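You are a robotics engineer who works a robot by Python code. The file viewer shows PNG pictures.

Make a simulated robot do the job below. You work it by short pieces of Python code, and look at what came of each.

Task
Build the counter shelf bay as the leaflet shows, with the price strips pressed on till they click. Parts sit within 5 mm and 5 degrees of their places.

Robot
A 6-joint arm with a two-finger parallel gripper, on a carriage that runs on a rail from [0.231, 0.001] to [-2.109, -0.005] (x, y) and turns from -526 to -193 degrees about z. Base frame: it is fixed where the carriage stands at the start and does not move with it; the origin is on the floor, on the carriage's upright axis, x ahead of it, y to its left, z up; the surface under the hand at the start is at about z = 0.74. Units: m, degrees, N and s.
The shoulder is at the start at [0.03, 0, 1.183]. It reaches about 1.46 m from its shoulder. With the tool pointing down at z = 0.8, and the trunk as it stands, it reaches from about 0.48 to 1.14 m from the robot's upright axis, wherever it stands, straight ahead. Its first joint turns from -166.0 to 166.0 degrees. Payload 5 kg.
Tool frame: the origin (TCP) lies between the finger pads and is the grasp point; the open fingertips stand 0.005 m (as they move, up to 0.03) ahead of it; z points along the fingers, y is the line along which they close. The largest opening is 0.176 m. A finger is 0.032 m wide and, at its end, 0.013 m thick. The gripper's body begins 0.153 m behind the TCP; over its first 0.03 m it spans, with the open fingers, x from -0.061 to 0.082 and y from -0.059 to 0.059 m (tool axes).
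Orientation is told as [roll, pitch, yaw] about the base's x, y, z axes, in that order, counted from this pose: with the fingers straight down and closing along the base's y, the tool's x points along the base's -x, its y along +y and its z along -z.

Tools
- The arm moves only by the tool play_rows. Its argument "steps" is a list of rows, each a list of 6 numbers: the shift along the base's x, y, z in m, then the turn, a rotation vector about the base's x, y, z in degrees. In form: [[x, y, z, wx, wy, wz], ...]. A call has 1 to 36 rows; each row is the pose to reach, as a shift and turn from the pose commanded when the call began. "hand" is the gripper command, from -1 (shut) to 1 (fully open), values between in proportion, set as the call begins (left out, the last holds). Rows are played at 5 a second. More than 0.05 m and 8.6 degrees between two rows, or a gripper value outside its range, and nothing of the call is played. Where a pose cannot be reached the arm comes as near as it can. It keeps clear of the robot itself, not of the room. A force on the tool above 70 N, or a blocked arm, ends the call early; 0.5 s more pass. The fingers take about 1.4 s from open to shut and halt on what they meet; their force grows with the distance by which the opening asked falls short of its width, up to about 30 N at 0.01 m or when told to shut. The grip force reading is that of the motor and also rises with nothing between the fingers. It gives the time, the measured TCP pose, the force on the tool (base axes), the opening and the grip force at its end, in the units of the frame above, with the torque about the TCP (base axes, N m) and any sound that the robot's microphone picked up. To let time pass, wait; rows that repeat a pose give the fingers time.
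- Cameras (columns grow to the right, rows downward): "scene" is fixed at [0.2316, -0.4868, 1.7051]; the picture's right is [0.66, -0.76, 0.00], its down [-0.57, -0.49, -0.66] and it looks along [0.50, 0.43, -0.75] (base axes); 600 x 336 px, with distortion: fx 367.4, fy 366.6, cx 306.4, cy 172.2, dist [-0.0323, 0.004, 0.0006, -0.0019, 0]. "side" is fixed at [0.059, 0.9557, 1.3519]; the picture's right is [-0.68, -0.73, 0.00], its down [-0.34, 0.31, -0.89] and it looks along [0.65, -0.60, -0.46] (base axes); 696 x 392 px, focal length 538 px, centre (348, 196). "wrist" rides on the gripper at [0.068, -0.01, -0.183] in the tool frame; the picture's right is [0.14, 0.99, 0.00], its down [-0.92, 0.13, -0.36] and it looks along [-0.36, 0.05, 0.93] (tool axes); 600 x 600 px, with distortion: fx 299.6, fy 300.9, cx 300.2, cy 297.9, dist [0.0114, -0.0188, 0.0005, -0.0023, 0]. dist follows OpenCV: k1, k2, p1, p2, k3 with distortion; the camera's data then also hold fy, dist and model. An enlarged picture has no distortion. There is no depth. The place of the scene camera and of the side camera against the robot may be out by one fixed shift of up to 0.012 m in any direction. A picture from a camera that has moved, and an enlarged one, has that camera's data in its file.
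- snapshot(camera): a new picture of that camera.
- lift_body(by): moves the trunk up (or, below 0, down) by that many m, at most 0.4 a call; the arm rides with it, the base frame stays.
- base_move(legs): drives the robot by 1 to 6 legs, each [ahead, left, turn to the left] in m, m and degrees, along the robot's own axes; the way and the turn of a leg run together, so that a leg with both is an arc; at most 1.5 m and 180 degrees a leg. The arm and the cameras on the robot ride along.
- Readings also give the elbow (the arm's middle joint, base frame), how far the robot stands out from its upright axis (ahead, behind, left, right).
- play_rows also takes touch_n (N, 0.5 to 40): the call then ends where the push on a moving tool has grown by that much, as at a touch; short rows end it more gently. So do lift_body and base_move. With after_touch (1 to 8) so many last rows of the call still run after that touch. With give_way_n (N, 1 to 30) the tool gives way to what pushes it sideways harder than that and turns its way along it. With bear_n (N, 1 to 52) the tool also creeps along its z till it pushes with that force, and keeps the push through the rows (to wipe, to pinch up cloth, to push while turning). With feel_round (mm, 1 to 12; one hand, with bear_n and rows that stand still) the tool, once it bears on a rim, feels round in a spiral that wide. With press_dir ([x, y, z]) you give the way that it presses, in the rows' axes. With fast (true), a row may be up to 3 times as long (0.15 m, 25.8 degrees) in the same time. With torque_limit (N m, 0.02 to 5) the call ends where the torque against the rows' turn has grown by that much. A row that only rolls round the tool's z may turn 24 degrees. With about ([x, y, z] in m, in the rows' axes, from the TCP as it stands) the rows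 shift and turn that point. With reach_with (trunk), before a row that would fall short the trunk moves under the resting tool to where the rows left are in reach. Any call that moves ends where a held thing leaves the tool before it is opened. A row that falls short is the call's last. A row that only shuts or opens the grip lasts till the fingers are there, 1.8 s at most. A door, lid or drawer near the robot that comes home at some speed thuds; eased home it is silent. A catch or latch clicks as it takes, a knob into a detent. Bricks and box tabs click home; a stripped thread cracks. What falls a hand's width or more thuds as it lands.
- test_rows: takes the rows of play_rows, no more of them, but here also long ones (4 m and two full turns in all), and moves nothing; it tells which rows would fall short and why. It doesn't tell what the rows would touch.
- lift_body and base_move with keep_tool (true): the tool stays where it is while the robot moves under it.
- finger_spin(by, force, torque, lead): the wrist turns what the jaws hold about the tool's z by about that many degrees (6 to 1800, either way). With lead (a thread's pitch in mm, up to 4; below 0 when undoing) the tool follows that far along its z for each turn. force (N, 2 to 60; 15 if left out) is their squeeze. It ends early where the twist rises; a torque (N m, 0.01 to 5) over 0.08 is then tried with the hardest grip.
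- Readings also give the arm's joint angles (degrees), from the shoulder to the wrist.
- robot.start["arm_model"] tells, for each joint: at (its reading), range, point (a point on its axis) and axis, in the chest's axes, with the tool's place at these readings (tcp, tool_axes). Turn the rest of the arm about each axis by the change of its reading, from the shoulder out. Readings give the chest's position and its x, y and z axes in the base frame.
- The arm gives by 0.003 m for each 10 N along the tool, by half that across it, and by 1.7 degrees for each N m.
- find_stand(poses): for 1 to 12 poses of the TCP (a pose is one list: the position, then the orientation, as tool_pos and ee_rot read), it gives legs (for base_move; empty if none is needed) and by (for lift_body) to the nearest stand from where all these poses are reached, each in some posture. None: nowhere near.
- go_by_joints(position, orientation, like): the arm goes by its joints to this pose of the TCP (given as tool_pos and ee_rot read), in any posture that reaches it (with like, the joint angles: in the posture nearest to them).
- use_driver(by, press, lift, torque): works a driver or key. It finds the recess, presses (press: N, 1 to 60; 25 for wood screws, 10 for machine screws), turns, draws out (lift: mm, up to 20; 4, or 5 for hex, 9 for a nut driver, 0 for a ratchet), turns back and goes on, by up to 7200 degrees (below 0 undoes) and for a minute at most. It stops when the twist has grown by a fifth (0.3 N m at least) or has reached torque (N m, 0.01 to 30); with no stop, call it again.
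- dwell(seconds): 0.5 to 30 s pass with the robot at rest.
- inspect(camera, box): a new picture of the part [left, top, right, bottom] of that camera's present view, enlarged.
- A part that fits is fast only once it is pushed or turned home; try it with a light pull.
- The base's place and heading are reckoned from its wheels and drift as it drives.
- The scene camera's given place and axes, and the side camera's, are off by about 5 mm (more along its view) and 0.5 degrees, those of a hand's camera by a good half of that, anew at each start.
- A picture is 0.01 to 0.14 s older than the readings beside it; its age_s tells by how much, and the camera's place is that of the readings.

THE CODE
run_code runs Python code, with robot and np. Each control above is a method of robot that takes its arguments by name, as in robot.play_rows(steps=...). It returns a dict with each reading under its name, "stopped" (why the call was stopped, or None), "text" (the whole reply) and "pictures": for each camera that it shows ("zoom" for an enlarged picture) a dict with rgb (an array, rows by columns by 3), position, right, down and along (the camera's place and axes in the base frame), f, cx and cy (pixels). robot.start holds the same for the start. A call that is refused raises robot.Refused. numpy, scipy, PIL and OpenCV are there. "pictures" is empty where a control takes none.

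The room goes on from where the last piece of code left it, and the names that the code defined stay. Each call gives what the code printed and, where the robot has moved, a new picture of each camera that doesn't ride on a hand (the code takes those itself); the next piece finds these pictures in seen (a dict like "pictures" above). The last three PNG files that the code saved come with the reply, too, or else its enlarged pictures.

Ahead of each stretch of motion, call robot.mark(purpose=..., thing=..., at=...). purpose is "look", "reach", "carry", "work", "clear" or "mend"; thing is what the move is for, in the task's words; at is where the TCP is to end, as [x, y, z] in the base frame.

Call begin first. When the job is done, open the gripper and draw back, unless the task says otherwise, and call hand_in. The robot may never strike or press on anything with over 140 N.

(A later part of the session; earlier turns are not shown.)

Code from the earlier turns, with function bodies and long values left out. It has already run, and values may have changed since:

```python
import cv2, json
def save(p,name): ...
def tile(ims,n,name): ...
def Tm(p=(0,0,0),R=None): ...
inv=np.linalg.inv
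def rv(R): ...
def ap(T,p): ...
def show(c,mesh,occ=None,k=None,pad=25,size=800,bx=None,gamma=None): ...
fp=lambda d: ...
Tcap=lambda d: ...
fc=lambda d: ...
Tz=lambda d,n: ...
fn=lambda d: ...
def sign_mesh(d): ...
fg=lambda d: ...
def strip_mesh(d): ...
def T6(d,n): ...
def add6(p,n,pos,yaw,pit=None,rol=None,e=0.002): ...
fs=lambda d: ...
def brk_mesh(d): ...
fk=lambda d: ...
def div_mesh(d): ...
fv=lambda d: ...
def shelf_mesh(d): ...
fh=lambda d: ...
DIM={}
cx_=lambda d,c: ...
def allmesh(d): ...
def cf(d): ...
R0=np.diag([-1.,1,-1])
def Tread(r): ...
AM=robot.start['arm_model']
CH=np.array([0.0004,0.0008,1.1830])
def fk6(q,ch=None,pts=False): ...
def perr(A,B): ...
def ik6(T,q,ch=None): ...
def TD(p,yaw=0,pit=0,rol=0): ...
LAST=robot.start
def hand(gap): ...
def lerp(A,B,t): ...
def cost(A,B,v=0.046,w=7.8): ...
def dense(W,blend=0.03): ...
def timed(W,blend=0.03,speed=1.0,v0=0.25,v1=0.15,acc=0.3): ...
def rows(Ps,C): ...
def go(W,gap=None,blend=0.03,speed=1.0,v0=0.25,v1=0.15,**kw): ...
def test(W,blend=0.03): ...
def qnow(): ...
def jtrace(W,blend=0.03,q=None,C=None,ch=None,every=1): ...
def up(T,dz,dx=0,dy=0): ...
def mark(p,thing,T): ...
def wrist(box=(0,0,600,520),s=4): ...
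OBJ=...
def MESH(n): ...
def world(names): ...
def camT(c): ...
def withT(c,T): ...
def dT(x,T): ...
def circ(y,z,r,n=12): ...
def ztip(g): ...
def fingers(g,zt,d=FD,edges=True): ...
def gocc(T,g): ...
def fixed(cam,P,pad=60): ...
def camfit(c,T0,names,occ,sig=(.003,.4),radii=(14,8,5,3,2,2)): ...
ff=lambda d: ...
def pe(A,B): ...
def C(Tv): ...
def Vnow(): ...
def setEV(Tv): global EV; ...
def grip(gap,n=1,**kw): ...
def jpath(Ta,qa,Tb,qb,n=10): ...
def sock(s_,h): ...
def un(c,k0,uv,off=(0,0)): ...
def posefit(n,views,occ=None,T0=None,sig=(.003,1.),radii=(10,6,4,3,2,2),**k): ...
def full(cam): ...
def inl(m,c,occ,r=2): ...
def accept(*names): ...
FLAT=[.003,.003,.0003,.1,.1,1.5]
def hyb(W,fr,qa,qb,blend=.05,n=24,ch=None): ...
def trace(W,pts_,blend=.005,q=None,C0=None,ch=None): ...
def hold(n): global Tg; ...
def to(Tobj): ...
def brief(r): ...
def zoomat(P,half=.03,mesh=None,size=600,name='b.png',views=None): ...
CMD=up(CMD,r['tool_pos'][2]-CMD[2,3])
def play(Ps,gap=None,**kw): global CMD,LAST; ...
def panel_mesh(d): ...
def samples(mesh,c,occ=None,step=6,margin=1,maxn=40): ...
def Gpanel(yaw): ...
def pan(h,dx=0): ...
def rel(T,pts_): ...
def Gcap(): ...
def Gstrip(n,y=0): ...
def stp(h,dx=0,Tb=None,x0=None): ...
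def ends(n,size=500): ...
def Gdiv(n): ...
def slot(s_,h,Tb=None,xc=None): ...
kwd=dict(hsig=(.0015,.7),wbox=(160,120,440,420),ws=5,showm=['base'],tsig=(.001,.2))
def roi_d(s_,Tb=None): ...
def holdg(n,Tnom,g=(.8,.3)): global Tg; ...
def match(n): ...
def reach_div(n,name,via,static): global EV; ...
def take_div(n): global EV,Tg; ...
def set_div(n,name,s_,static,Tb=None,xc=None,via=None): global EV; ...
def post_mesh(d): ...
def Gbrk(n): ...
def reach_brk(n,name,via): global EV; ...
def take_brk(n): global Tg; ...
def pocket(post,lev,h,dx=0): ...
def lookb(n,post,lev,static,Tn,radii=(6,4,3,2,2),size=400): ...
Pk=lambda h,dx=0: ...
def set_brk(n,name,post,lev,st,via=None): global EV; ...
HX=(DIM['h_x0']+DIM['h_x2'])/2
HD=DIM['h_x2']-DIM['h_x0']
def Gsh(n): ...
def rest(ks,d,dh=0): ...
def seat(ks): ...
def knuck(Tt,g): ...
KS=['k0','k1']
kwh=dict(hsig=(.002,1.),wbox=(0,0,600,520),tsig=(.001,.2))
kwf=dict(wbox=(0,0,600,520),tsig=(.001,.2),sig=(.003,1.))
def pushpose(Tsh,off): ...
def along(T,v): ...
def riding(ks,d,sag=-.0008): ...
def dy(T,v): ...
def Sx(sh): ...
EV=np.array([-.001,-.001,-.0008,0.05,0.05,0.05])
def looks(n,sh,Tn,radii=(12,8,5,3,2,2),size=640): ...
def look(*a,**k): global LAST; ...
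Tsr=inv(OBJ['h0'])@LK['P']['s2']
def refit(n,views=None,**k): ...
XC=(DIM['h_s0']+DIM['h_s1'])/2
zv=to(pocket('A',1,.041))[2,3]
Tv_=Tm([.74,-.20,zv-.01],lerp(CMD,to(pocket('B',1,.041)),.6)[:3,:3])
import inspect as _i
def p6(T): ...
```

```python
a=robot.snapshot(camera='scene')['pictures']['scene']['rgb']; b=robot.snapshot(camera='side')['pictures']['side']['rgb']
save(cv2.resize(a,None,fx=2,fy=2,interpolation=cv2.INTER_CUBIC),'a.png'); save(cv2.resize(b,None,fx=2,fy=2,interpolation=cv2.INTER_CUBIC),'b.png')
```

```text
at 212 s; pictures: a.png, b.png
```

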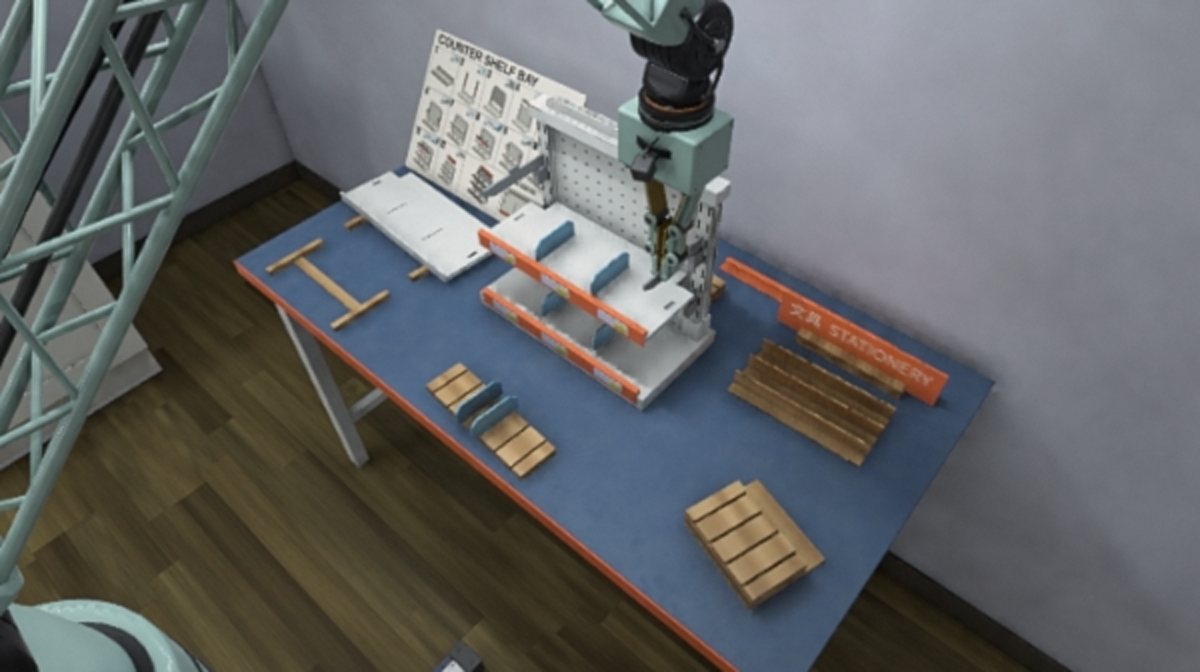

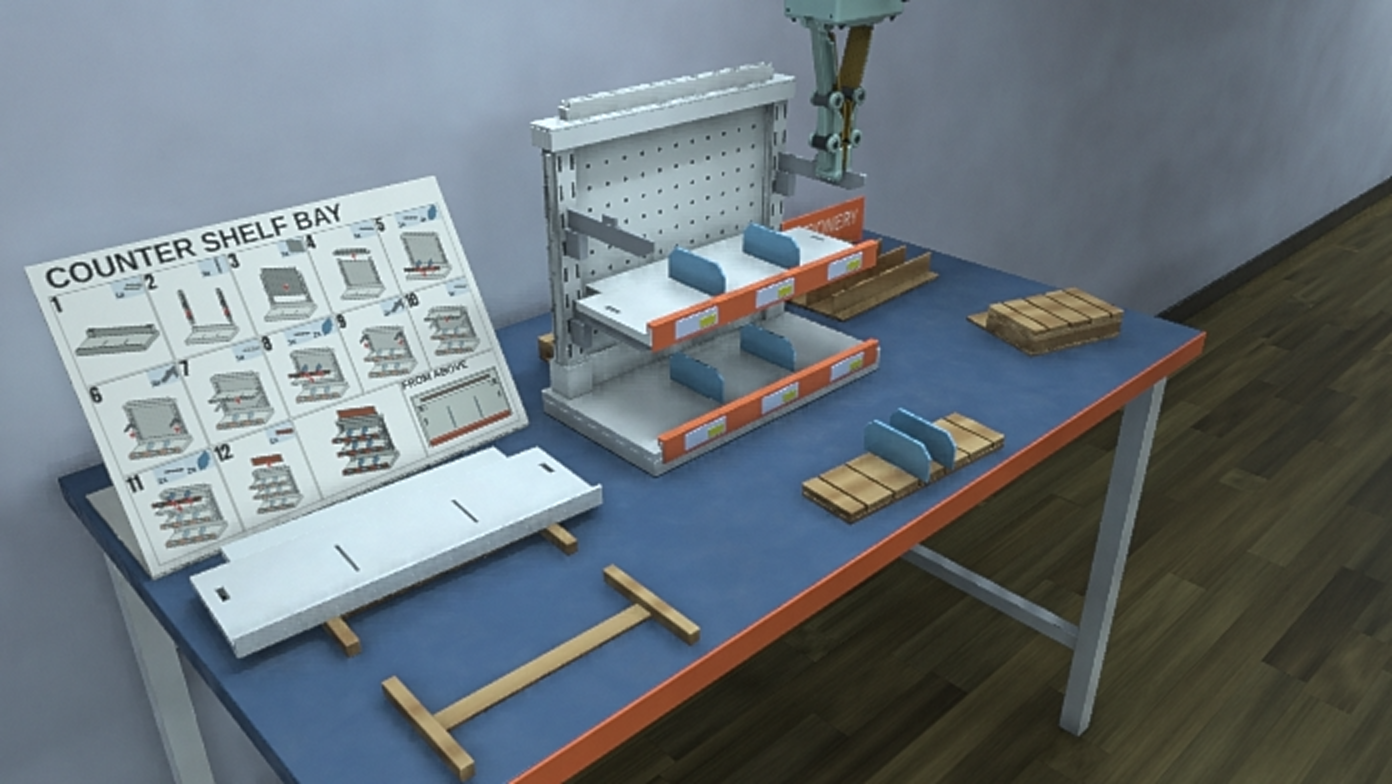

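```python
EVn=np.array([-.0007,-.0012,0,0,0,.1]); EVk=EV.copy(); EV=EVn
H=C(up(Gsh('h1'),.05)); EV=EVk
C1=up(CMD,.052,-.015)
qH=ik6(H,[35,50,95,0,35,-50]); print(qH, qnow())
Wp=hyb([C1,Tm([.80,.12,1.085]),Tm([.83,.44,1.06]),up(H,.07),H],[0,.25,.85,1,1],qnow(),qH[0],n=28,blend=.08)
trace(Wp,[[0,-.12,-.03],[0,.12,-.03],[0,0,.03]],C0=C1)
```

```text
(array([-34.325 ,  67.4526,  58.6983,   0.    ,  53.8391, -51.5585]), np.float64(9.626370112147953e-08)) [ 2.4 42.5 91.   0.1 46.  -2.4]
[ 0.855 -0.018  1.062] [array([ 0.86 , -0.138,  1.092]), array([0.849, 0.102, 1.093]), array([ 0.855, -0.018,  1.032])] [ 1. 38. 92.  0. 49. -4.] 
[0.843 0.011 1.067] [array([ 0.857, -0.108,  1.097]), array([0.829, 0.13 , 1.097]), array([0.843, 0.011, 1.037])] [-1. 37. 94.  0. 49. -6.] 
[0.828 0.051 1.073] [array([ 0.854, -0.066,  1.103]), array([0.801, 0.168, 1.104]), array([0.828, 0.051, 1.043])] [-4. 36. 96.  0. 48. -9.] 
[0.815 0.094 1.079] [array([ 0.855, -0.019,  1.109]), array([0.774, 0.207, 1.109]), array([0.815, 0.094, 1.049])] [ -7.  35.  97.   0.  48. -13.] 
[0.808 0.138 1.081] [array([0.861, 0.031, 1.111]), array([0.754, 0.246, 1.111]), array([0.808, 0.138, 1.051])] [-10.  35.  97.   0.  48. -17.] 
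[0.807 0.183 1.08 ] [array([0.873, 0.084, 1.11 ]), array([0.74 , 0.283, 1.11 ]), array([0.807, 0.184, 1.05 ])] [-13.  35.  96.   0.  49. -21.] 
[0.81  0.228 1.077] [array([0.889, 0.138, 1.107]), array([0.731, 0.319, 1.106]), array([0.81 , 0.228, 1.047])] [-16.  37.  94.   0.  50. -25.] 
[0.814 0.273 1.073] [array([0.904, 0.193, 1.103]), array([0.725, 0.354, 1.103]), array([0.814, 0.273, 1.043])] [-19.  38.  91.   0.  51. -29.] 
[0.819 0.318 1.07 ] [array([0.917, 0.249, 1.1  ]), array([0.72 , 0.387, 1.099]), array([0.819, 0.318, 1.04 ])] [-22.  40.  88.   0.  52. -33.] 
[0.823 0.363 1.066] [array([0.928, 0.306, 1.096]), array([0.717, 0.42 , 1.096]), array([0.823, 0.363, 1.036])] [-25.  42.  85.   0.  54. -37.] 
[0.828 0.407 1.056] [array([0.939, 0.362, 1.086]), array([0.717, 0.452, 1.086]), array([0.828, 0.407, 1.026])] [-27.  44.  81.   0.  55. -41.] 
[0.835 0.447 1.037] [array([0.95 , 0.412, 1.067]), array([0.72 , 0.482, 1.067]), array([0.835, 0.447, 1.007])] [-29.  47.  77.   0.  56. -44.] 
[0.844 0.48  1.008] [array([0.961, 0.453, 1.038]), array([0.727, 0.508, 1.037]), array([0.844, 0.48 , 0.978])] [-31.  50.  74.   0.  56. -46.] 
[0.853 0.509 0.973] [array([0.971, 0.487, 1.004]), array([0.735, 0.531, 1.003]), array([0.853, 0.509, 0.943])] [-32.  54.  70.   0.  56. -48.] 
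[0.862 0.536 0.939] [array([0.981, 0.52 , 0.969]), array([0.743, 0.553, 0.969]), array([0.862, 0.536, 0.909])] [-33.  57.  66.   0.  56. -49.] 
[0.87  0.56  0.904] [array([0.989, 0.547, 0.934]), array([0.75 , 0.572, 0.934]), array([0.87 , 0.56 , 0.874])] [-34.  61.  62.   0.  57. -51.] 
[0.874 0.573 0.872] [array([0.994, 0.564, 0.902]), array([0.755, 0.583, 0.902]), array([0.874, 0.573, 0.842])] [-34.  64.  60.   0.  56. -51.] 
[0.876 0.578 0.846] [array([0.995, 0.569, 0.876]), array([0.756, 0.587, 0.876]), array([0.876, 0.578, 0.816])] [-34.  66.  59.   0.  55. -52.] 
[0.876 0.578 0.827] [array([0.995, 0.569, 0.857]), array([0.756, 0.587, 0.857]), array([0.876, 0.578, 0.797])] [-34.  67.  59.   0.  54. -52.] 
[0.876 0.578 0.816] [array([0.995, 0.569, 0.846]), array([0.756, 0.587, 0.846]), array([0.876, 0.578, 0.786])] [-34.  67.  59.   0.  54. -52.]
at 212 s; pictures: none, as the robot has not moved
```

```python
mark('clear','fourth bracket',up(CMD,.04))
grip(.019)
EV=EVn.copy()
H=C(up(Gsh('h1'),.05))
go([up(CMD,.052,-.015)],v1=.6)
mark('reach','upper shelf',C(Gsh('h1')))
Wp=hyb([CMD,Tm([.80,.12,1.082]),Tm([.82,.44,1.055]),up(H,.07),H],[0,.25,.85,1,1],qnow(),qH[0],n=28,blend=.08)
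go(Wp,blend=.005,gap=.172,v0=.6)
L=look(['h1'],['base','s1','h0','s2'],sig=FLAT); print(match('h1'))
for n,post in(('k2','A'),('k3','B')):
    P=world([n]).V; OBJ[n]=posefit(n,[fixed('scene',P),fixed('side',P)],world([post,'base','panel','cap','h0'])+gocc(Vnow(),.172),radii=(6,4,3,2)); print(n,pe(pocket(post,1,0),OBJ[n]),rel(OBJ[n],[[-.07,0,.009],[-.138,0,0]]))
```

```text
t 212.8 pos [0.8761, -0.0354, 1.0076] F [0.3, -0.4, 0.2] M [0.01, 0.01, -0.01] gap 0.0188 grip 0.0 q [2.4, 42.5, 0.0, 91.0, 0.1, 46.0, -2.4]
   | mean force: [0.01, 0.07, 0.29]
   meas-cmd mm [-0.1 -0.9 -0.1] deg [-0.06 -0.17 -0.16]
t 213.8 pos [0.861, -0.035, 1.0602] F [0.5, -0.4, -1.0] M [0.01, 0.07, -0.03] gap 0.0188 grip 0.0 q [2.4, 38.5, 0.0, 91.8, 0.1, 49.0, -2.4]
   meas-cmd mm [-0.2 -0.5  0.5] deg [-0.16 -0.37 -0.16]
t 218.1 pos [0.8763, 0.5784, 0.8153] F [-0.2, 1.1, -0.4] M [0.02, 0.02, -0.01] gap 0.1721 grip 0.1 q [-34.3, 67.7, 0.0, 58.2, -0.1, 54.4, -51.6]
   meas-cmd mm [ 0.6  0.4 -1.1] deg [-0.19  0.21  0.02]
 fit: [('430/514', 0.13), ('542/672', 0.15), ('490/573', 0.33)]
  tool V [0.8748 0.5775 0.8157] vs prior [-0.54  0.48 -0.35 -0.13  0.01  0.02] sd [0.13 0.07 0.1  0.04 0.07 0.04]
   h1 d [-0.02 -0.01 -0.   -0.    0.03 -0.01] sd [0.12 0.06 0.09 0.03 0.04 0.04] match ['260/327', '400/462', '446/487']
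   static base ['17/17', '151/162', '-'];   static s1 ['34/34', '-', '-'];   static h0 ['22/22', '-', '-'];   static s2 ['66/66', '-', '-'];
0.8667711598746082
 fit: [('99/114', 0.24), ('127/164', 0.29)]
   k2 moved [-0.34  0.19  0.23 -0.57 -0.07 -0.01] sd [0.24 0.21 0.18 0.54 0.12 0.14]
k2 [-0.73  0.52  0.35 -0.54 -0.45 -0.21] [[ -84.14  165.82  233.25]
 [-152.01  165.86  223.32]]
 fit: [('103/122', 0.22), ('150/162', 0.28)]
   k3 moved [-0.18  0.24  0.18  0.14 -0.04  0.08] sd [0.26 0.23 0.17 0.54 0.11 0.15]
k3 [-0.67  0.06  0.4   0.13 -0.55 -0.08] [[ -83.99 -164.99  233.04]
 [-151.84 -164.86  223.02]]
at 218 s; pictures: scene, side, a.png
```

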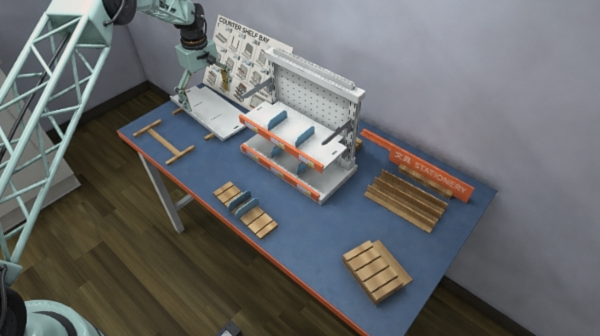

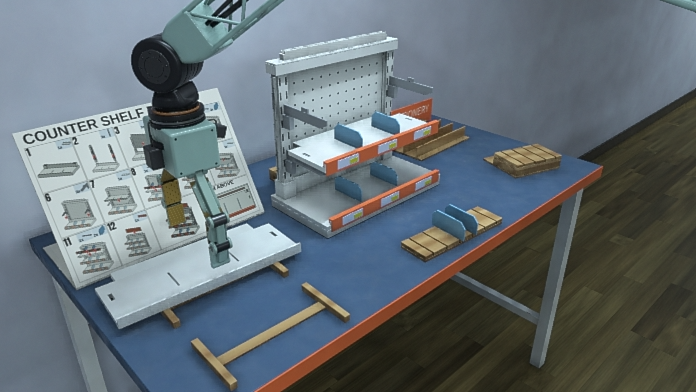

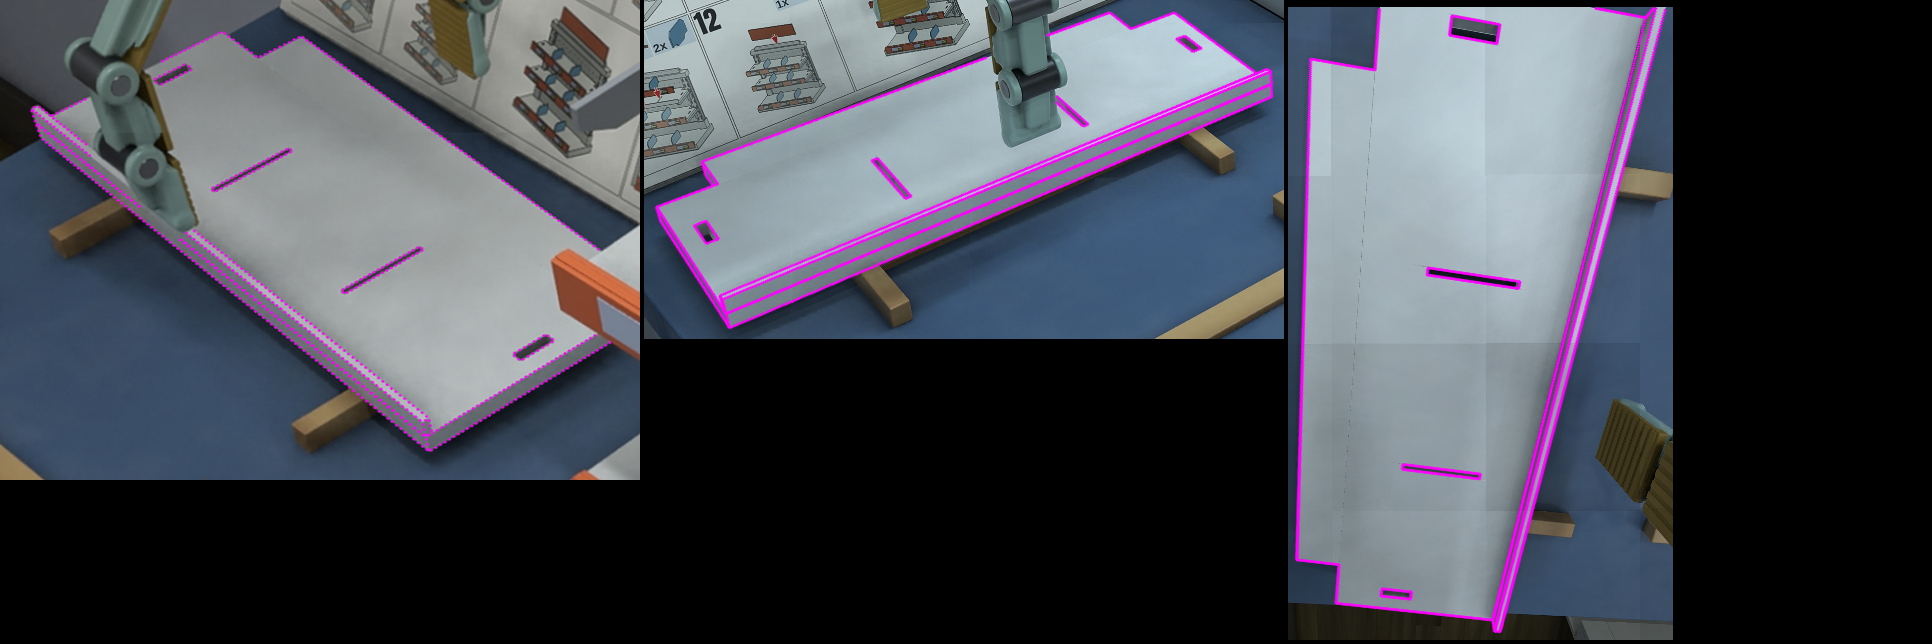

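```python
assert match('h1')>.7
accept('h1'); G=Gsh('h1')
mark('reach','upper shelf',C(G))
go(C(G),speed=.4,v1=.1)
r=grip(0.0)
Tg=inv(G)@OBJ['h1']
KS=['k2','k3']
for d in (.030,.034,.037,.040):
    print(d,np.round(rv(rest(KS,d)),1),knuck(rest(KS,d)@inv(Tg),.160).tolist(),knuck(up(rest(KS,d),.04,-.012)@inv(Tg),.160).tolist())
Pf=fingers(.152,ztip(.152)).T(Vnow()).V; Pf=Pf[Pf[:,2]<.9]
a,b=fixed('scene',Pf),fixed('side',Pf)
tile([show(c,fingers(.152,ztip(.152)).T(Vnow()),size=800,pad=130) for c in(a,b)],2,'a.png')
```

```text
EV [-0.92 -0.5  -0.69 -0.19  0.08  0.1 ]
t 219.4 pos [0.8748, 0.5761, 0.7671] F [-0.4, 0.7, -0.4] M [0.05, 0.02, -0.01] gap 0.1721 grip 0.0 q [-34.3, 70.4, 0.0, 58.2, 0.0, 51.3, -51.6]
   meas-cmd mm [-1.1 -1.2  0. ] deg [-0.1  -0.16  0.03]
t 220.6 pos [0.875, 0.5763, 0.7671] F [-1.1, -0.8, 1.1] M [0.01, -0.03, -0.02] gap 0.1519 grip 28.9 q [-34.3, 70.4, 0.0, 58.3, -0.1, 51.1, -51.5]
   | mean force: [-0.06, 0.18, 0.18]
   meas-cmd mm [-0.9 -1.   0. ] deg [-0.   -0.26  0.03]
0.03 [ 0.  -9.9  0. ] [[-0.0155, 0.2926], [-0.0229, 0.3423]] [[-0.0275, 0.3326], [-0.0349, 0.3823]]
0.034 [ 0.  -9.9  0. ] [[-0.0195, 0.2919], [-0.0269, 0.3416]] [[-0.0315, 0.3319], [-0.0389, 0.3816]]
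0.037 [ 0.  -9.9  0. ] [[-0.0225, 0.2914], [-0.0299, 0.3411]] [[-0.0345, 0.3314], [-0.0419, 0.3811]]
0.04 [ 0.  -9.9  0. ] [[-0.0255, 0.2908], [-0.0329, 0.3406]] [[-0.0375, 0.3308], [-0.0449, 0.3806]]
at 221 s; pictures: scene, side, a.png
```

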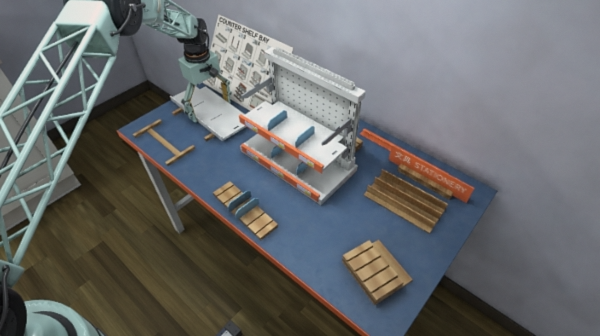

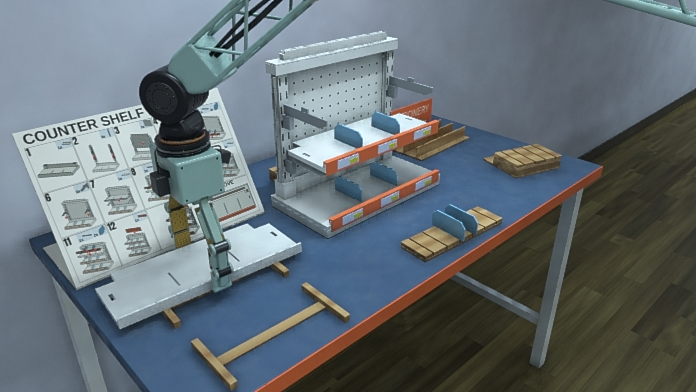

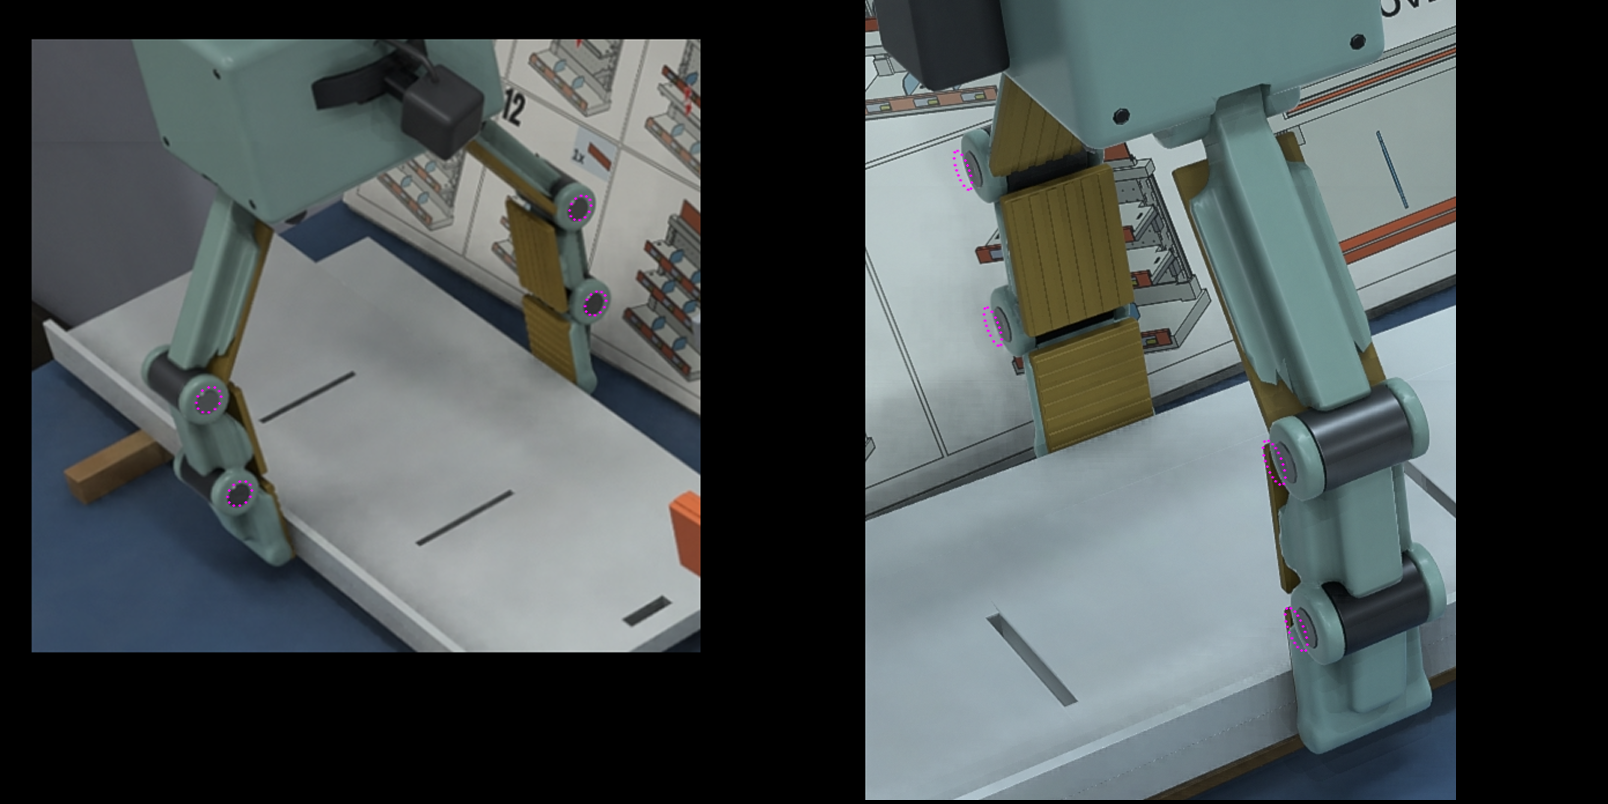

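```python
D=.039
EV=np.array([-.001,-.0015,0,0,0,.05])
Tc=to(rest(KS,.075,.04))
Wp=[up(CMD,.07),Tm([.815,.555,Tc[2,3]+.012],lerp(CMD,Tc,.4)[:3,:3]),up(Tc,0,0,.02),to(rest(KS,D+.0035,.010))]
BL=[.04,.09,.035]
trace(Wp,[ap(Tg,[.073,-.144,-.01]),ap(Tg,[-.079,-.18,-.01]),[0,.108,-.033],[0,-.108,-.033]],blend=BL); test(Wp,BL)
```

```text
[0.876 0.577 0.785] [array([0.941, 0.428, 0.773]), array([0.787, 0.403, 0.773]), array([0.768, 0.585, 0.818]), array([0.984, 0.569, 0.818])] [-34.  69.  59.   0.  52. -52.] 
[0.876 0.577 0.815] [array([0.941, 0.428, 0.803]), array([0.787, 0.403, 0.803]), array([0.768, 0.585, 0.848]), array([0.983, 0.569, 0.848])] [-34.  67.  59.   0.  53. -52.] 
[0.87  0.575 0.857] [array([0.936, 0.426, 0.846]), array([0.782, 0.401, 0.844]), array([0.762, 0.582, 0.889]), array([0.977, 0.568, 0.891])] [-34.  64.  61.  -0.  54. -52.] 
[0.858 0.571 0.9  ] [array([0.925, 0.422, 0.889]), array([0.771, 0.396, 0.886]), array([0.75 , 0.578, 0.931]), array([0.966, 0.564, 0.935])] [-35.  60.  64.  -1.  54. -51.] 
[0.847 0.567 0.943] [array([0.914, 0.418, 0.933]), array([0.761, 0.391, 0.928]), array([0.738, 0.573, 0.972]), array([0.953, 0.56 , 0.979])] [-35.  57.  67.  -1.  54. -51.] 
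[0.835 0.561 0.985] [array([0.904, 0.413, 0.977]), array([0.75 , 0.385, 0.969]), array([0.725, 0.567, 1.013]), array([0.941, 0.555, 1.023])] [-35.  53.  70.  -2.  55. -51.] 
[0.824 0.543 1.024] [array([0.894, 0.396, 1.017]), array([0.74 , 0.367, 1.007]), array([0.714, 0.548, 1.05 ]), array([0.929, 0.538, 1.064])] [-35.  49.  73.  -3.  54. -51.] 
[0.817 0.507 1.048] [array([0.888, 0.36 , 1.042]), array([0.735, 0.33 , 1.03 ]), array([0.707, 0.512, 1.072]), array([0.922, 0.503, 1.089])] [-34.  46.  78.  -3.  52. -52.] 
[0.815 0.463 1.053] [array([0.887, 0.317, 1.048]), array([0.734, 0.286, 1.034]), array([0.704, 0.467, 1.076]), array([0.919, 0.46 , 1.096])] [-32.  43.  83.  -4.  49. -54.] 
[0.815 0.419 1.051] [array([0.888, 0.273, 1.047]), array([0.735, 0.241, 1.032]), array([0.704, 0.422, 1.073]), array([0.919, 0.416, 1.095])] [-29.  41.  87.  -4.  46. -57.] 
[0.815 0.374 1.05 ] [array([0.888, 0.229, 1.047]), array([0.736, 0.196, 1.029]), array([0.704, 0.377, 1.07 ]), array([0.918, 0.372, 1.095])] [-27.  40.  91.  -4.  43. -59.] 
[0.815 0.33  1.049] [array([0.889, 0.184, 1.047]), array([0.737, 0.151, 1.027]), array([0.703, 0.332, 1.068]), array([0.918, 0.328, 1.095])] [-24.  38.  95.  -5.  41. -62.] 
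[0.815 0.285 1.047] [array([0.889, 0.14 , 1.046]), array([0.738, 0.106, 1.025]), array([0.703, 0.287, 1.065]), array([0.917, 0.284, 1.095])] [-21.  37.  98.  -5.  38. -65.] 
[0.815 0.241 1.046] [array([0.89 , 0.096, 1.046]), array([0.739, 0.062, 1.023]), array([0.703, 0.242, 1.063]), array([0.916, 0.24 , 1.095])] [-18.  36. 101.  -5.  36. -68.] 
[0.815 0.199 1.045] [array([0.891, 0.055, 1.046]), array([0.74 , 0.02 , 1.021]), array([0.703, 0.2  , 1.06 ]), array([0.916, 0.199, 1.095])] [-15.  35. 103.  -4.  34. -71.] 
[0.816 0.166 1.043] [array([0.893, 0.022, 1.044]), array([ 0.743, -0.014,  1.019]), array([0.704, 0.166, 1.057]), array([0.917, 0.166, 1.093])] [-13.  34. 104.  -4.  32. -74.] 
[0.826 0.144 1.034] [array([ 0.903, -0.   ,  1.036]), array([ 0.754, -0.036,  1.01 ]), array([0.714, 0.144, 1.048]), array([0.927, 0.144, 1.085])] [-11.  35. 104.  -4.  31. -76.] 
[0.839 0.135 1.025] [array([ 0.916, -0.009,  1.027]), array([ 0.767, -0.045,  1.   ]), array([0.727, 0.135, 1.039]), array([0.94 , 0.135, 1.076])] [-10.  36. 103.  -3.  31. -77.] 
[0.847 0.131 1.019] [array([ 0.924, -0.013,  1.021]), array([ 0.774, -0.049,  0.995]), array([0.735, 0.131, 1.033]), array([0.948, 0.131, 1.07 ])] [-10.  37. 102.  -3.  31. -78.] 
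19 every row is in reach
at 221 s; pictures: scene, side
```

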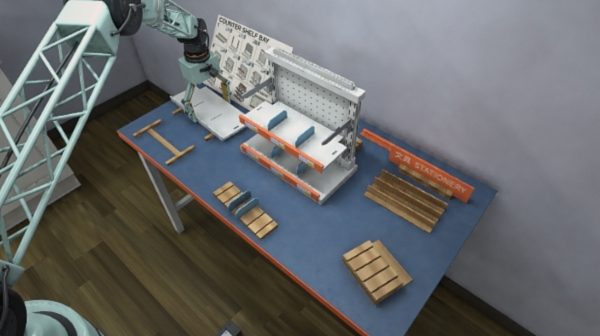

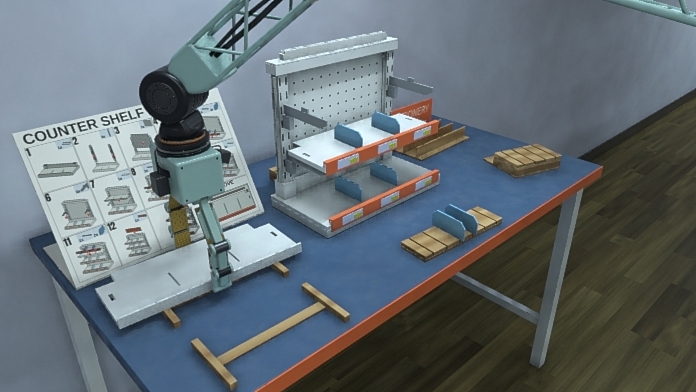

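```python
mark('carry','upper shelf',to(rest(KS,D)))
r=go(Wp,blend=BL,speed=.85,v0=.12,v1=.06)
L=look([],['base','A','B','cap','panel','k2','k3','s1','s2'],held='h1',Tg=Tg,radii=(12,8,5,3,2,2),**kwh)
print(pe(rest(KS,D+.0035,.010),L['P']['h1']),match('h1'),knuck(L['Tt'],.160))
```

```text
t 225.5 pos [0.8464, 0.1295, 1.019] F [-0.4, 0.4, -4.0] M [0.03, -0.02, 0.01] gap 0.1519 grip 29.9 q [-9.6, 37.2, 0.0, 101.9, -2.9, 31.2, -78.0]
   meas-cmd mm [-0.5 -1.1 -0.1] deg [0.1  0.08 0.  ]
 fit: [('1075/1345', 0.29), ('992/1130', 0.34), ('658/862', 0.26)]
  tool V [0.846  0.1289 1.0185] vs prior [-0.04 -0.07 -0.53  0.18  0.07 -0.03] sd [0.05 0.07 0.06 0.02 0.05 0.02]
   h1 d [ 0.06 -0.33 -0.43 -0.12  0.43  0.  ] sd [0.04 0.03 0.05 0.02 0.06 0.02] match ['300/365', '355/410', '355/422']
   static base ['67/85', '-', '-'];   static A ['9/10', '92/104', '155/207'];   static B ['237/294', '77/81', '72/98'];   static cap ['176/195', '241/251', '20/38'];   static panel ['56/56', '66/66', '55/64'];   static k2 ['-', '96/107', '28/32'];   static k3 ['39/43', '-', '1/1'];   static s1 ['79/88', '-', '-'];   static s2 ['187/209', '97/111', '-'];
[ 0.09 -0.5  -0.99  0.1   0.53 -0.04] 0.8437761069340016 [[-0.0278  0.2997]
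 [-0.0352  0.3495]]
at 225 s; pictures: scene, side, a.png
```

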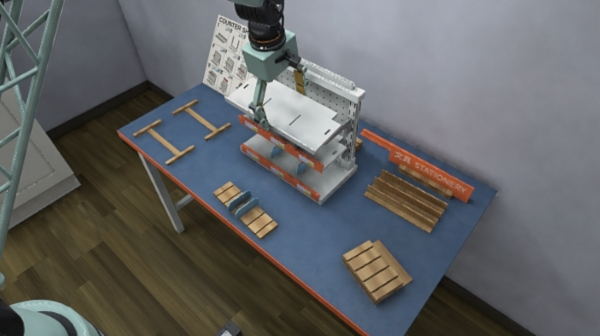

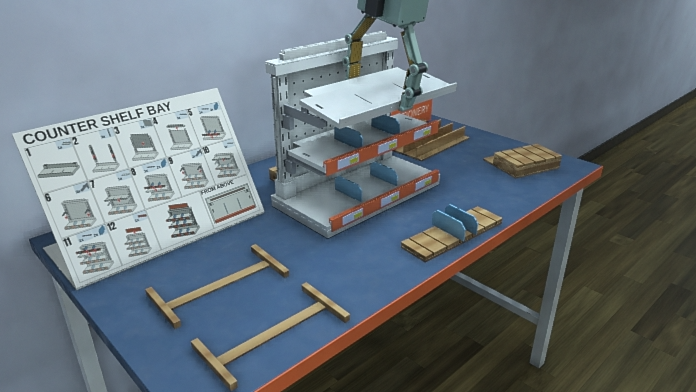

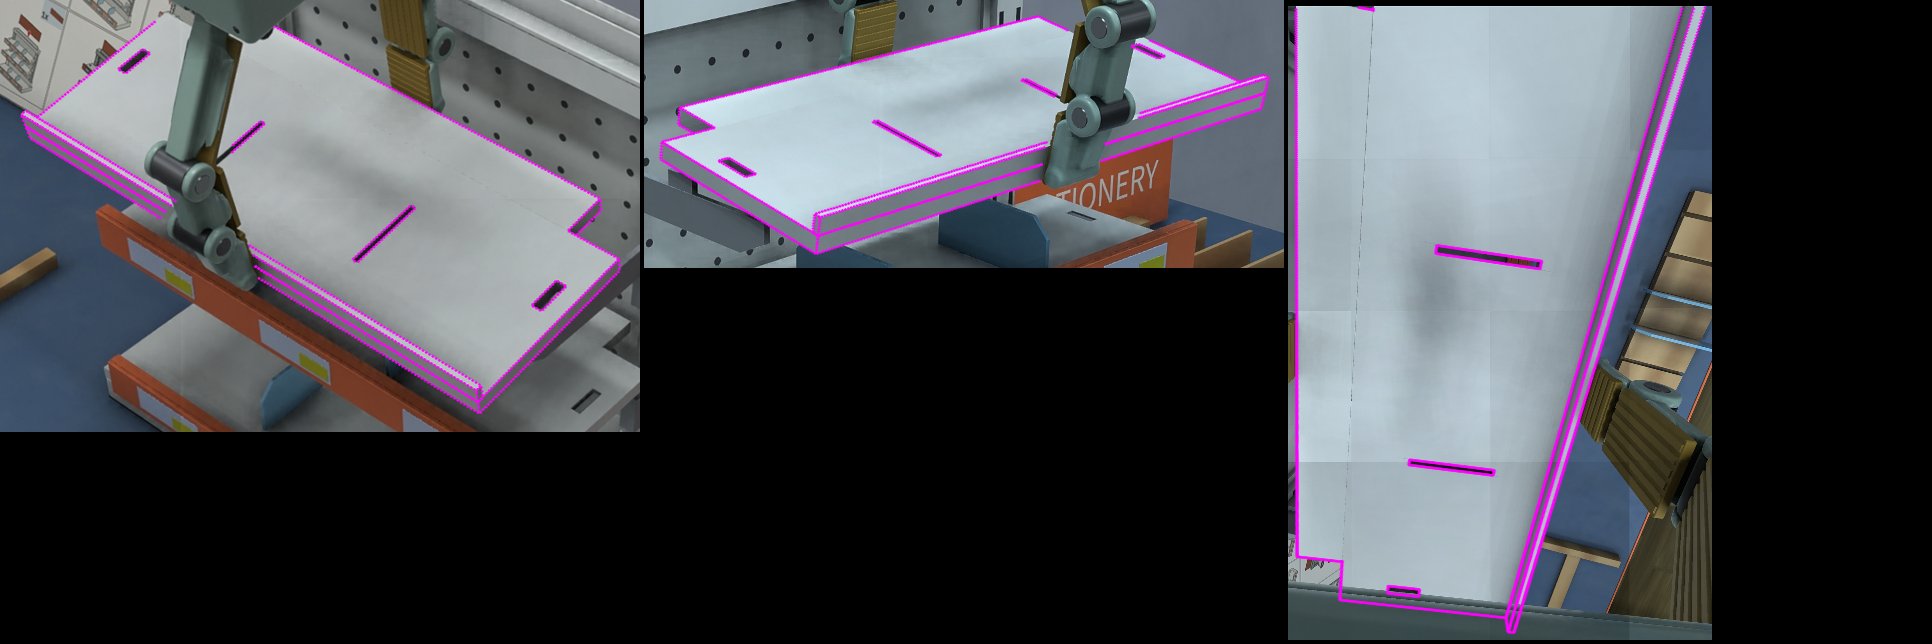

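```python
holdg('h1',rest(KS,D+.0035,.010),(.8,.5))
r=go([to(rest(KS,D,.004)),to(rest(KS,D,-.004))],blend=.002,speed=.1,v0=.04,v1=.04,touch_n=4.5)
ST=['base','A','B','cap','panel','k2','k3','s1','s2']
L=look([],ST,held='h1',Tg=Tg,radii=(6,4,3,2,2),size=400,**kwh)
e_=pe(rest(KS,D),L['P']['h1']); print(e_,knuck(L['Tt'],.160))
hold('h1')
assert abs(e_[2])<1.5 and abs(e_[1])<1.3
r=grip(.1595)
L=look(['h1'],ST,radii=(12,8,5,3,2,2),fing=False,**kwf)
print(pe(rest(KS,D),L['P']['h1']))
```

```text
EV [-0.97 -1.68 -0.56  0.21  0.09  0.01]
t 226.9 pos [0.8508, 0.1306, 1.01] F [-0.7, 1.0, -3.4] M [-0.06, 0.03, -0.05] gap 0.1519 grip 29.7 q [-9.6, 37.9, 0.0, 101.8, -3.1, 30.4, -77.8]
   | stopped in row 4: the force on the tool changed by as much as was asked; the commanded pose now lies on the row's line, as far along as the tool got
   meas-cmd mm [ 0.4 -0.4  0. ] deg [0.15 0.15 0.08]
 fit: [('1089/1363', 0.3), ('983/1110', 0.36), ('636/836', 0.28)]
  tool V [0.8495 0.1299 1.0098] vs prior [-0.26  0.47  0.23  0.01  0.04 -0.04] sd [0.05 0.07 0.06 0.02 0.05 0.02]
   h1 d [ 0.01 -0.09  0.    0.03  0.25 -0.02] sd [0.04 0.03 0.05 0.02 0.06 0.02] match ['294/365', '366/406', '355/422']
   static base ['74/99', '-', '-'];   static A ['5/6', '115/129', '146/203'];   static B ['234/294', '83/87', '51/72'];   static cap ['165/194', '214/220', '13/23'];   static panel ['58/58', '66/66', '62/74'];   static k2 ['-', '54/67', '30/42'];   static k3 ['37/42', '-', '-'];   static s1 ['96/96', '-', '-'];   static s2 ['197/209', '113/135', '-'];
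[ 0.11  0.53 -0.3   0.02  0.3  -0.04] [[-0.0245  0.2913]
 [-0.0321  0.3411]]
EV [-0.87 -1.05 -0.17  0.2   0.15 -0.01]
t 227.6 pos [0.8509, 0.1306, 1.0101] F [0.2, 0.4, 0.0] M [0.01, 0.04, -0.02] gap 0.1596 grip 0.0 q [-9.6, 37.9, 0.0, 101.8, -3.1, 30.4, -77.8]
   | mean force: [-0.18, 0.21, -0.65]
   meas-cmd mm [ 0.5 -0.4  0.1] deg [0.15 0.15 0.08]
 fit: [('1075/1353', 0.33), ('954/1122', 0.46), ('658/866', 0.29)]
  tool V [0.8497 0.1299 1.0099] vs prior [-0.18  0.05  0.03 -0.01 -0.04 -0.02] sd [0.05 0.07 0.06 0.02 0.04 0.02]
   h1 d [-0.19 -0.01 -0.39  0.   -0.26 -0.01] sd [0.05 0.06 0.05 0.02 0.04 0.02] match ['296/364', '369/415', '355/424']
   static base ['73/99', '-', '-'];   static A ['5/6', '116/129', '144/206'];   static B ['236/294', '81/85', '49/76'];   static cap ['147/189', '215/225', '25/32'];   static panel ['58/58', '66/66', '65/84'];   static k2 ['-', '54/67', '33/44'];   static k3 ['38/42', '-', '-'];   static s1 ['96/96', '-', '-'];   static s2 ['195/205', '84/135', '-'];
[-0.08  0.52 -0.69  0.02  0.04 -0.05]
at 228 s; pictures: scene, side, a.png
```

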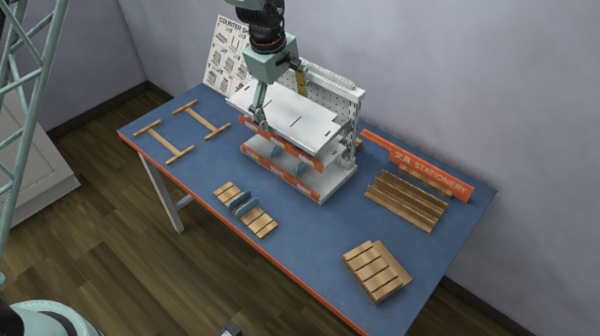

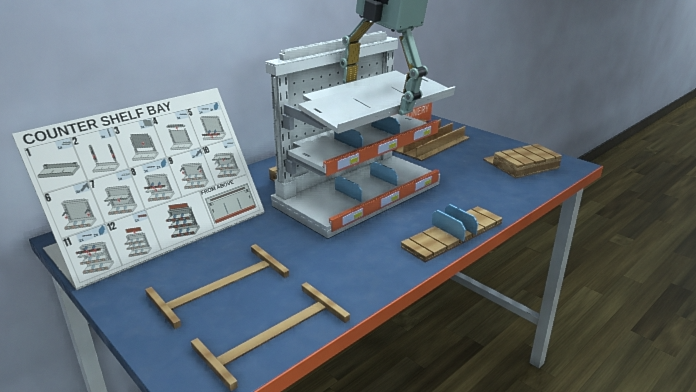

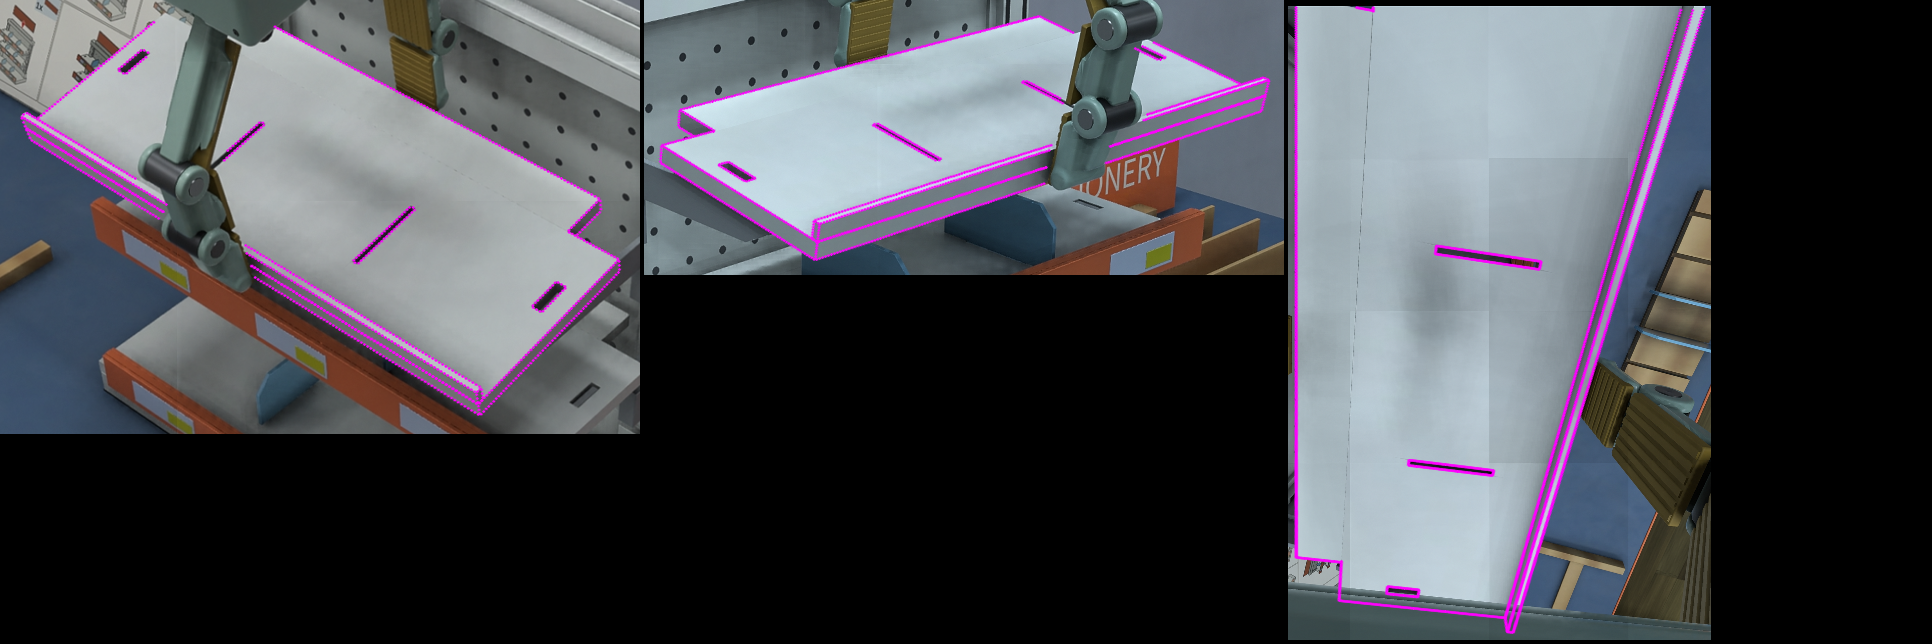

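```python
accept('h1')
Ts_=OBJ['h1']; nrm=Ts_[:3,2]
mark('reach','upper shelf',C(pushpose(Ts_,.004)))
go([along(CMD,nrm*.02),along(CMD,nrm*.04+[-.008,0,0])],blend=.01,speed=.4,v0=.15,v1=.3)
Pp=C(pushpose(Ts_,.004))
go([along(Pp,nrm*.024),along(Pp,nrm*.016)],gap=.024,blend=.005,speed=.3,v0=.25,v1=.1)
L=look(['h1'],['base','s1','s2','cap','A','B'],radii=(8,5,3,2,2),roi=ap(OBJ['base'],[[0,.19,.3],[0,-.19,.3]]),**kwf)
print(pe(rest(KS,D),L['P']['h1']),match('h1'))
```

```text
EV [-0.69 -1.03 -0.06  0.17  0.11 -0.01]
t 228.7 pos [0.835, 0.1308, 1.0488] F [0.7, 0.1, -0.3] M [-0.01, 0.08, 0.02] gap 0.1596 grip 0.1 q [-9.8, 34.5, 0.0, 102.8, -3.0, 32.6, -77.7]
   meas-cmd mm [-0.5 -0.1 -0.6] deg [0.15 0.05 0.08]
t 230.3 pos [0.7743, 0.13, 1.0461] F [-0.6, -0.4, -0.9] M [0.0, -0.03, 0.01] gap 0.0235 grip 0.1 q [-10.7, 31.1, 0.0, 110.8, -3.8, 28.5, -76.1]
   meas-cmd mm [-0.6 -0.6  1.5] deg [ 0.15  0.25 -0.  ]
 fit: [('1210/1626', 0.35), ('1098/1367', 0.4), ('411/596', 0.3)]
  tool V [0.7732 0.1295 1.0452] vs prior [-1.04  0.05  0.12 -0.01  0.03  0.01] sd [0.11 0.1  0.09 0.03 0.03 0.02]
   h1 d [-0.12  0.02  0.05 -0.   -0.03  0.02] sd [0.09 0.07 0.06 0.02 0.05 0.02] match ['252/326', '347/399', '267/296']
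   static base ['82/106', '-', '-'];   static s1 ['96/96', '-', '40/40'];   static s2 ['210/218', '84/135', '-'];   static cap ['275/348', '330/351', '27/35'];   static A ['22/37', '308/379', '-'];   static B ['348/447', '50/55', '69/139'];
[-0.2   0.54 -0.65  0.02  0.02 -0.03] 0.8481880509304603
at 230 s; pictures: scene, side, a.png
```

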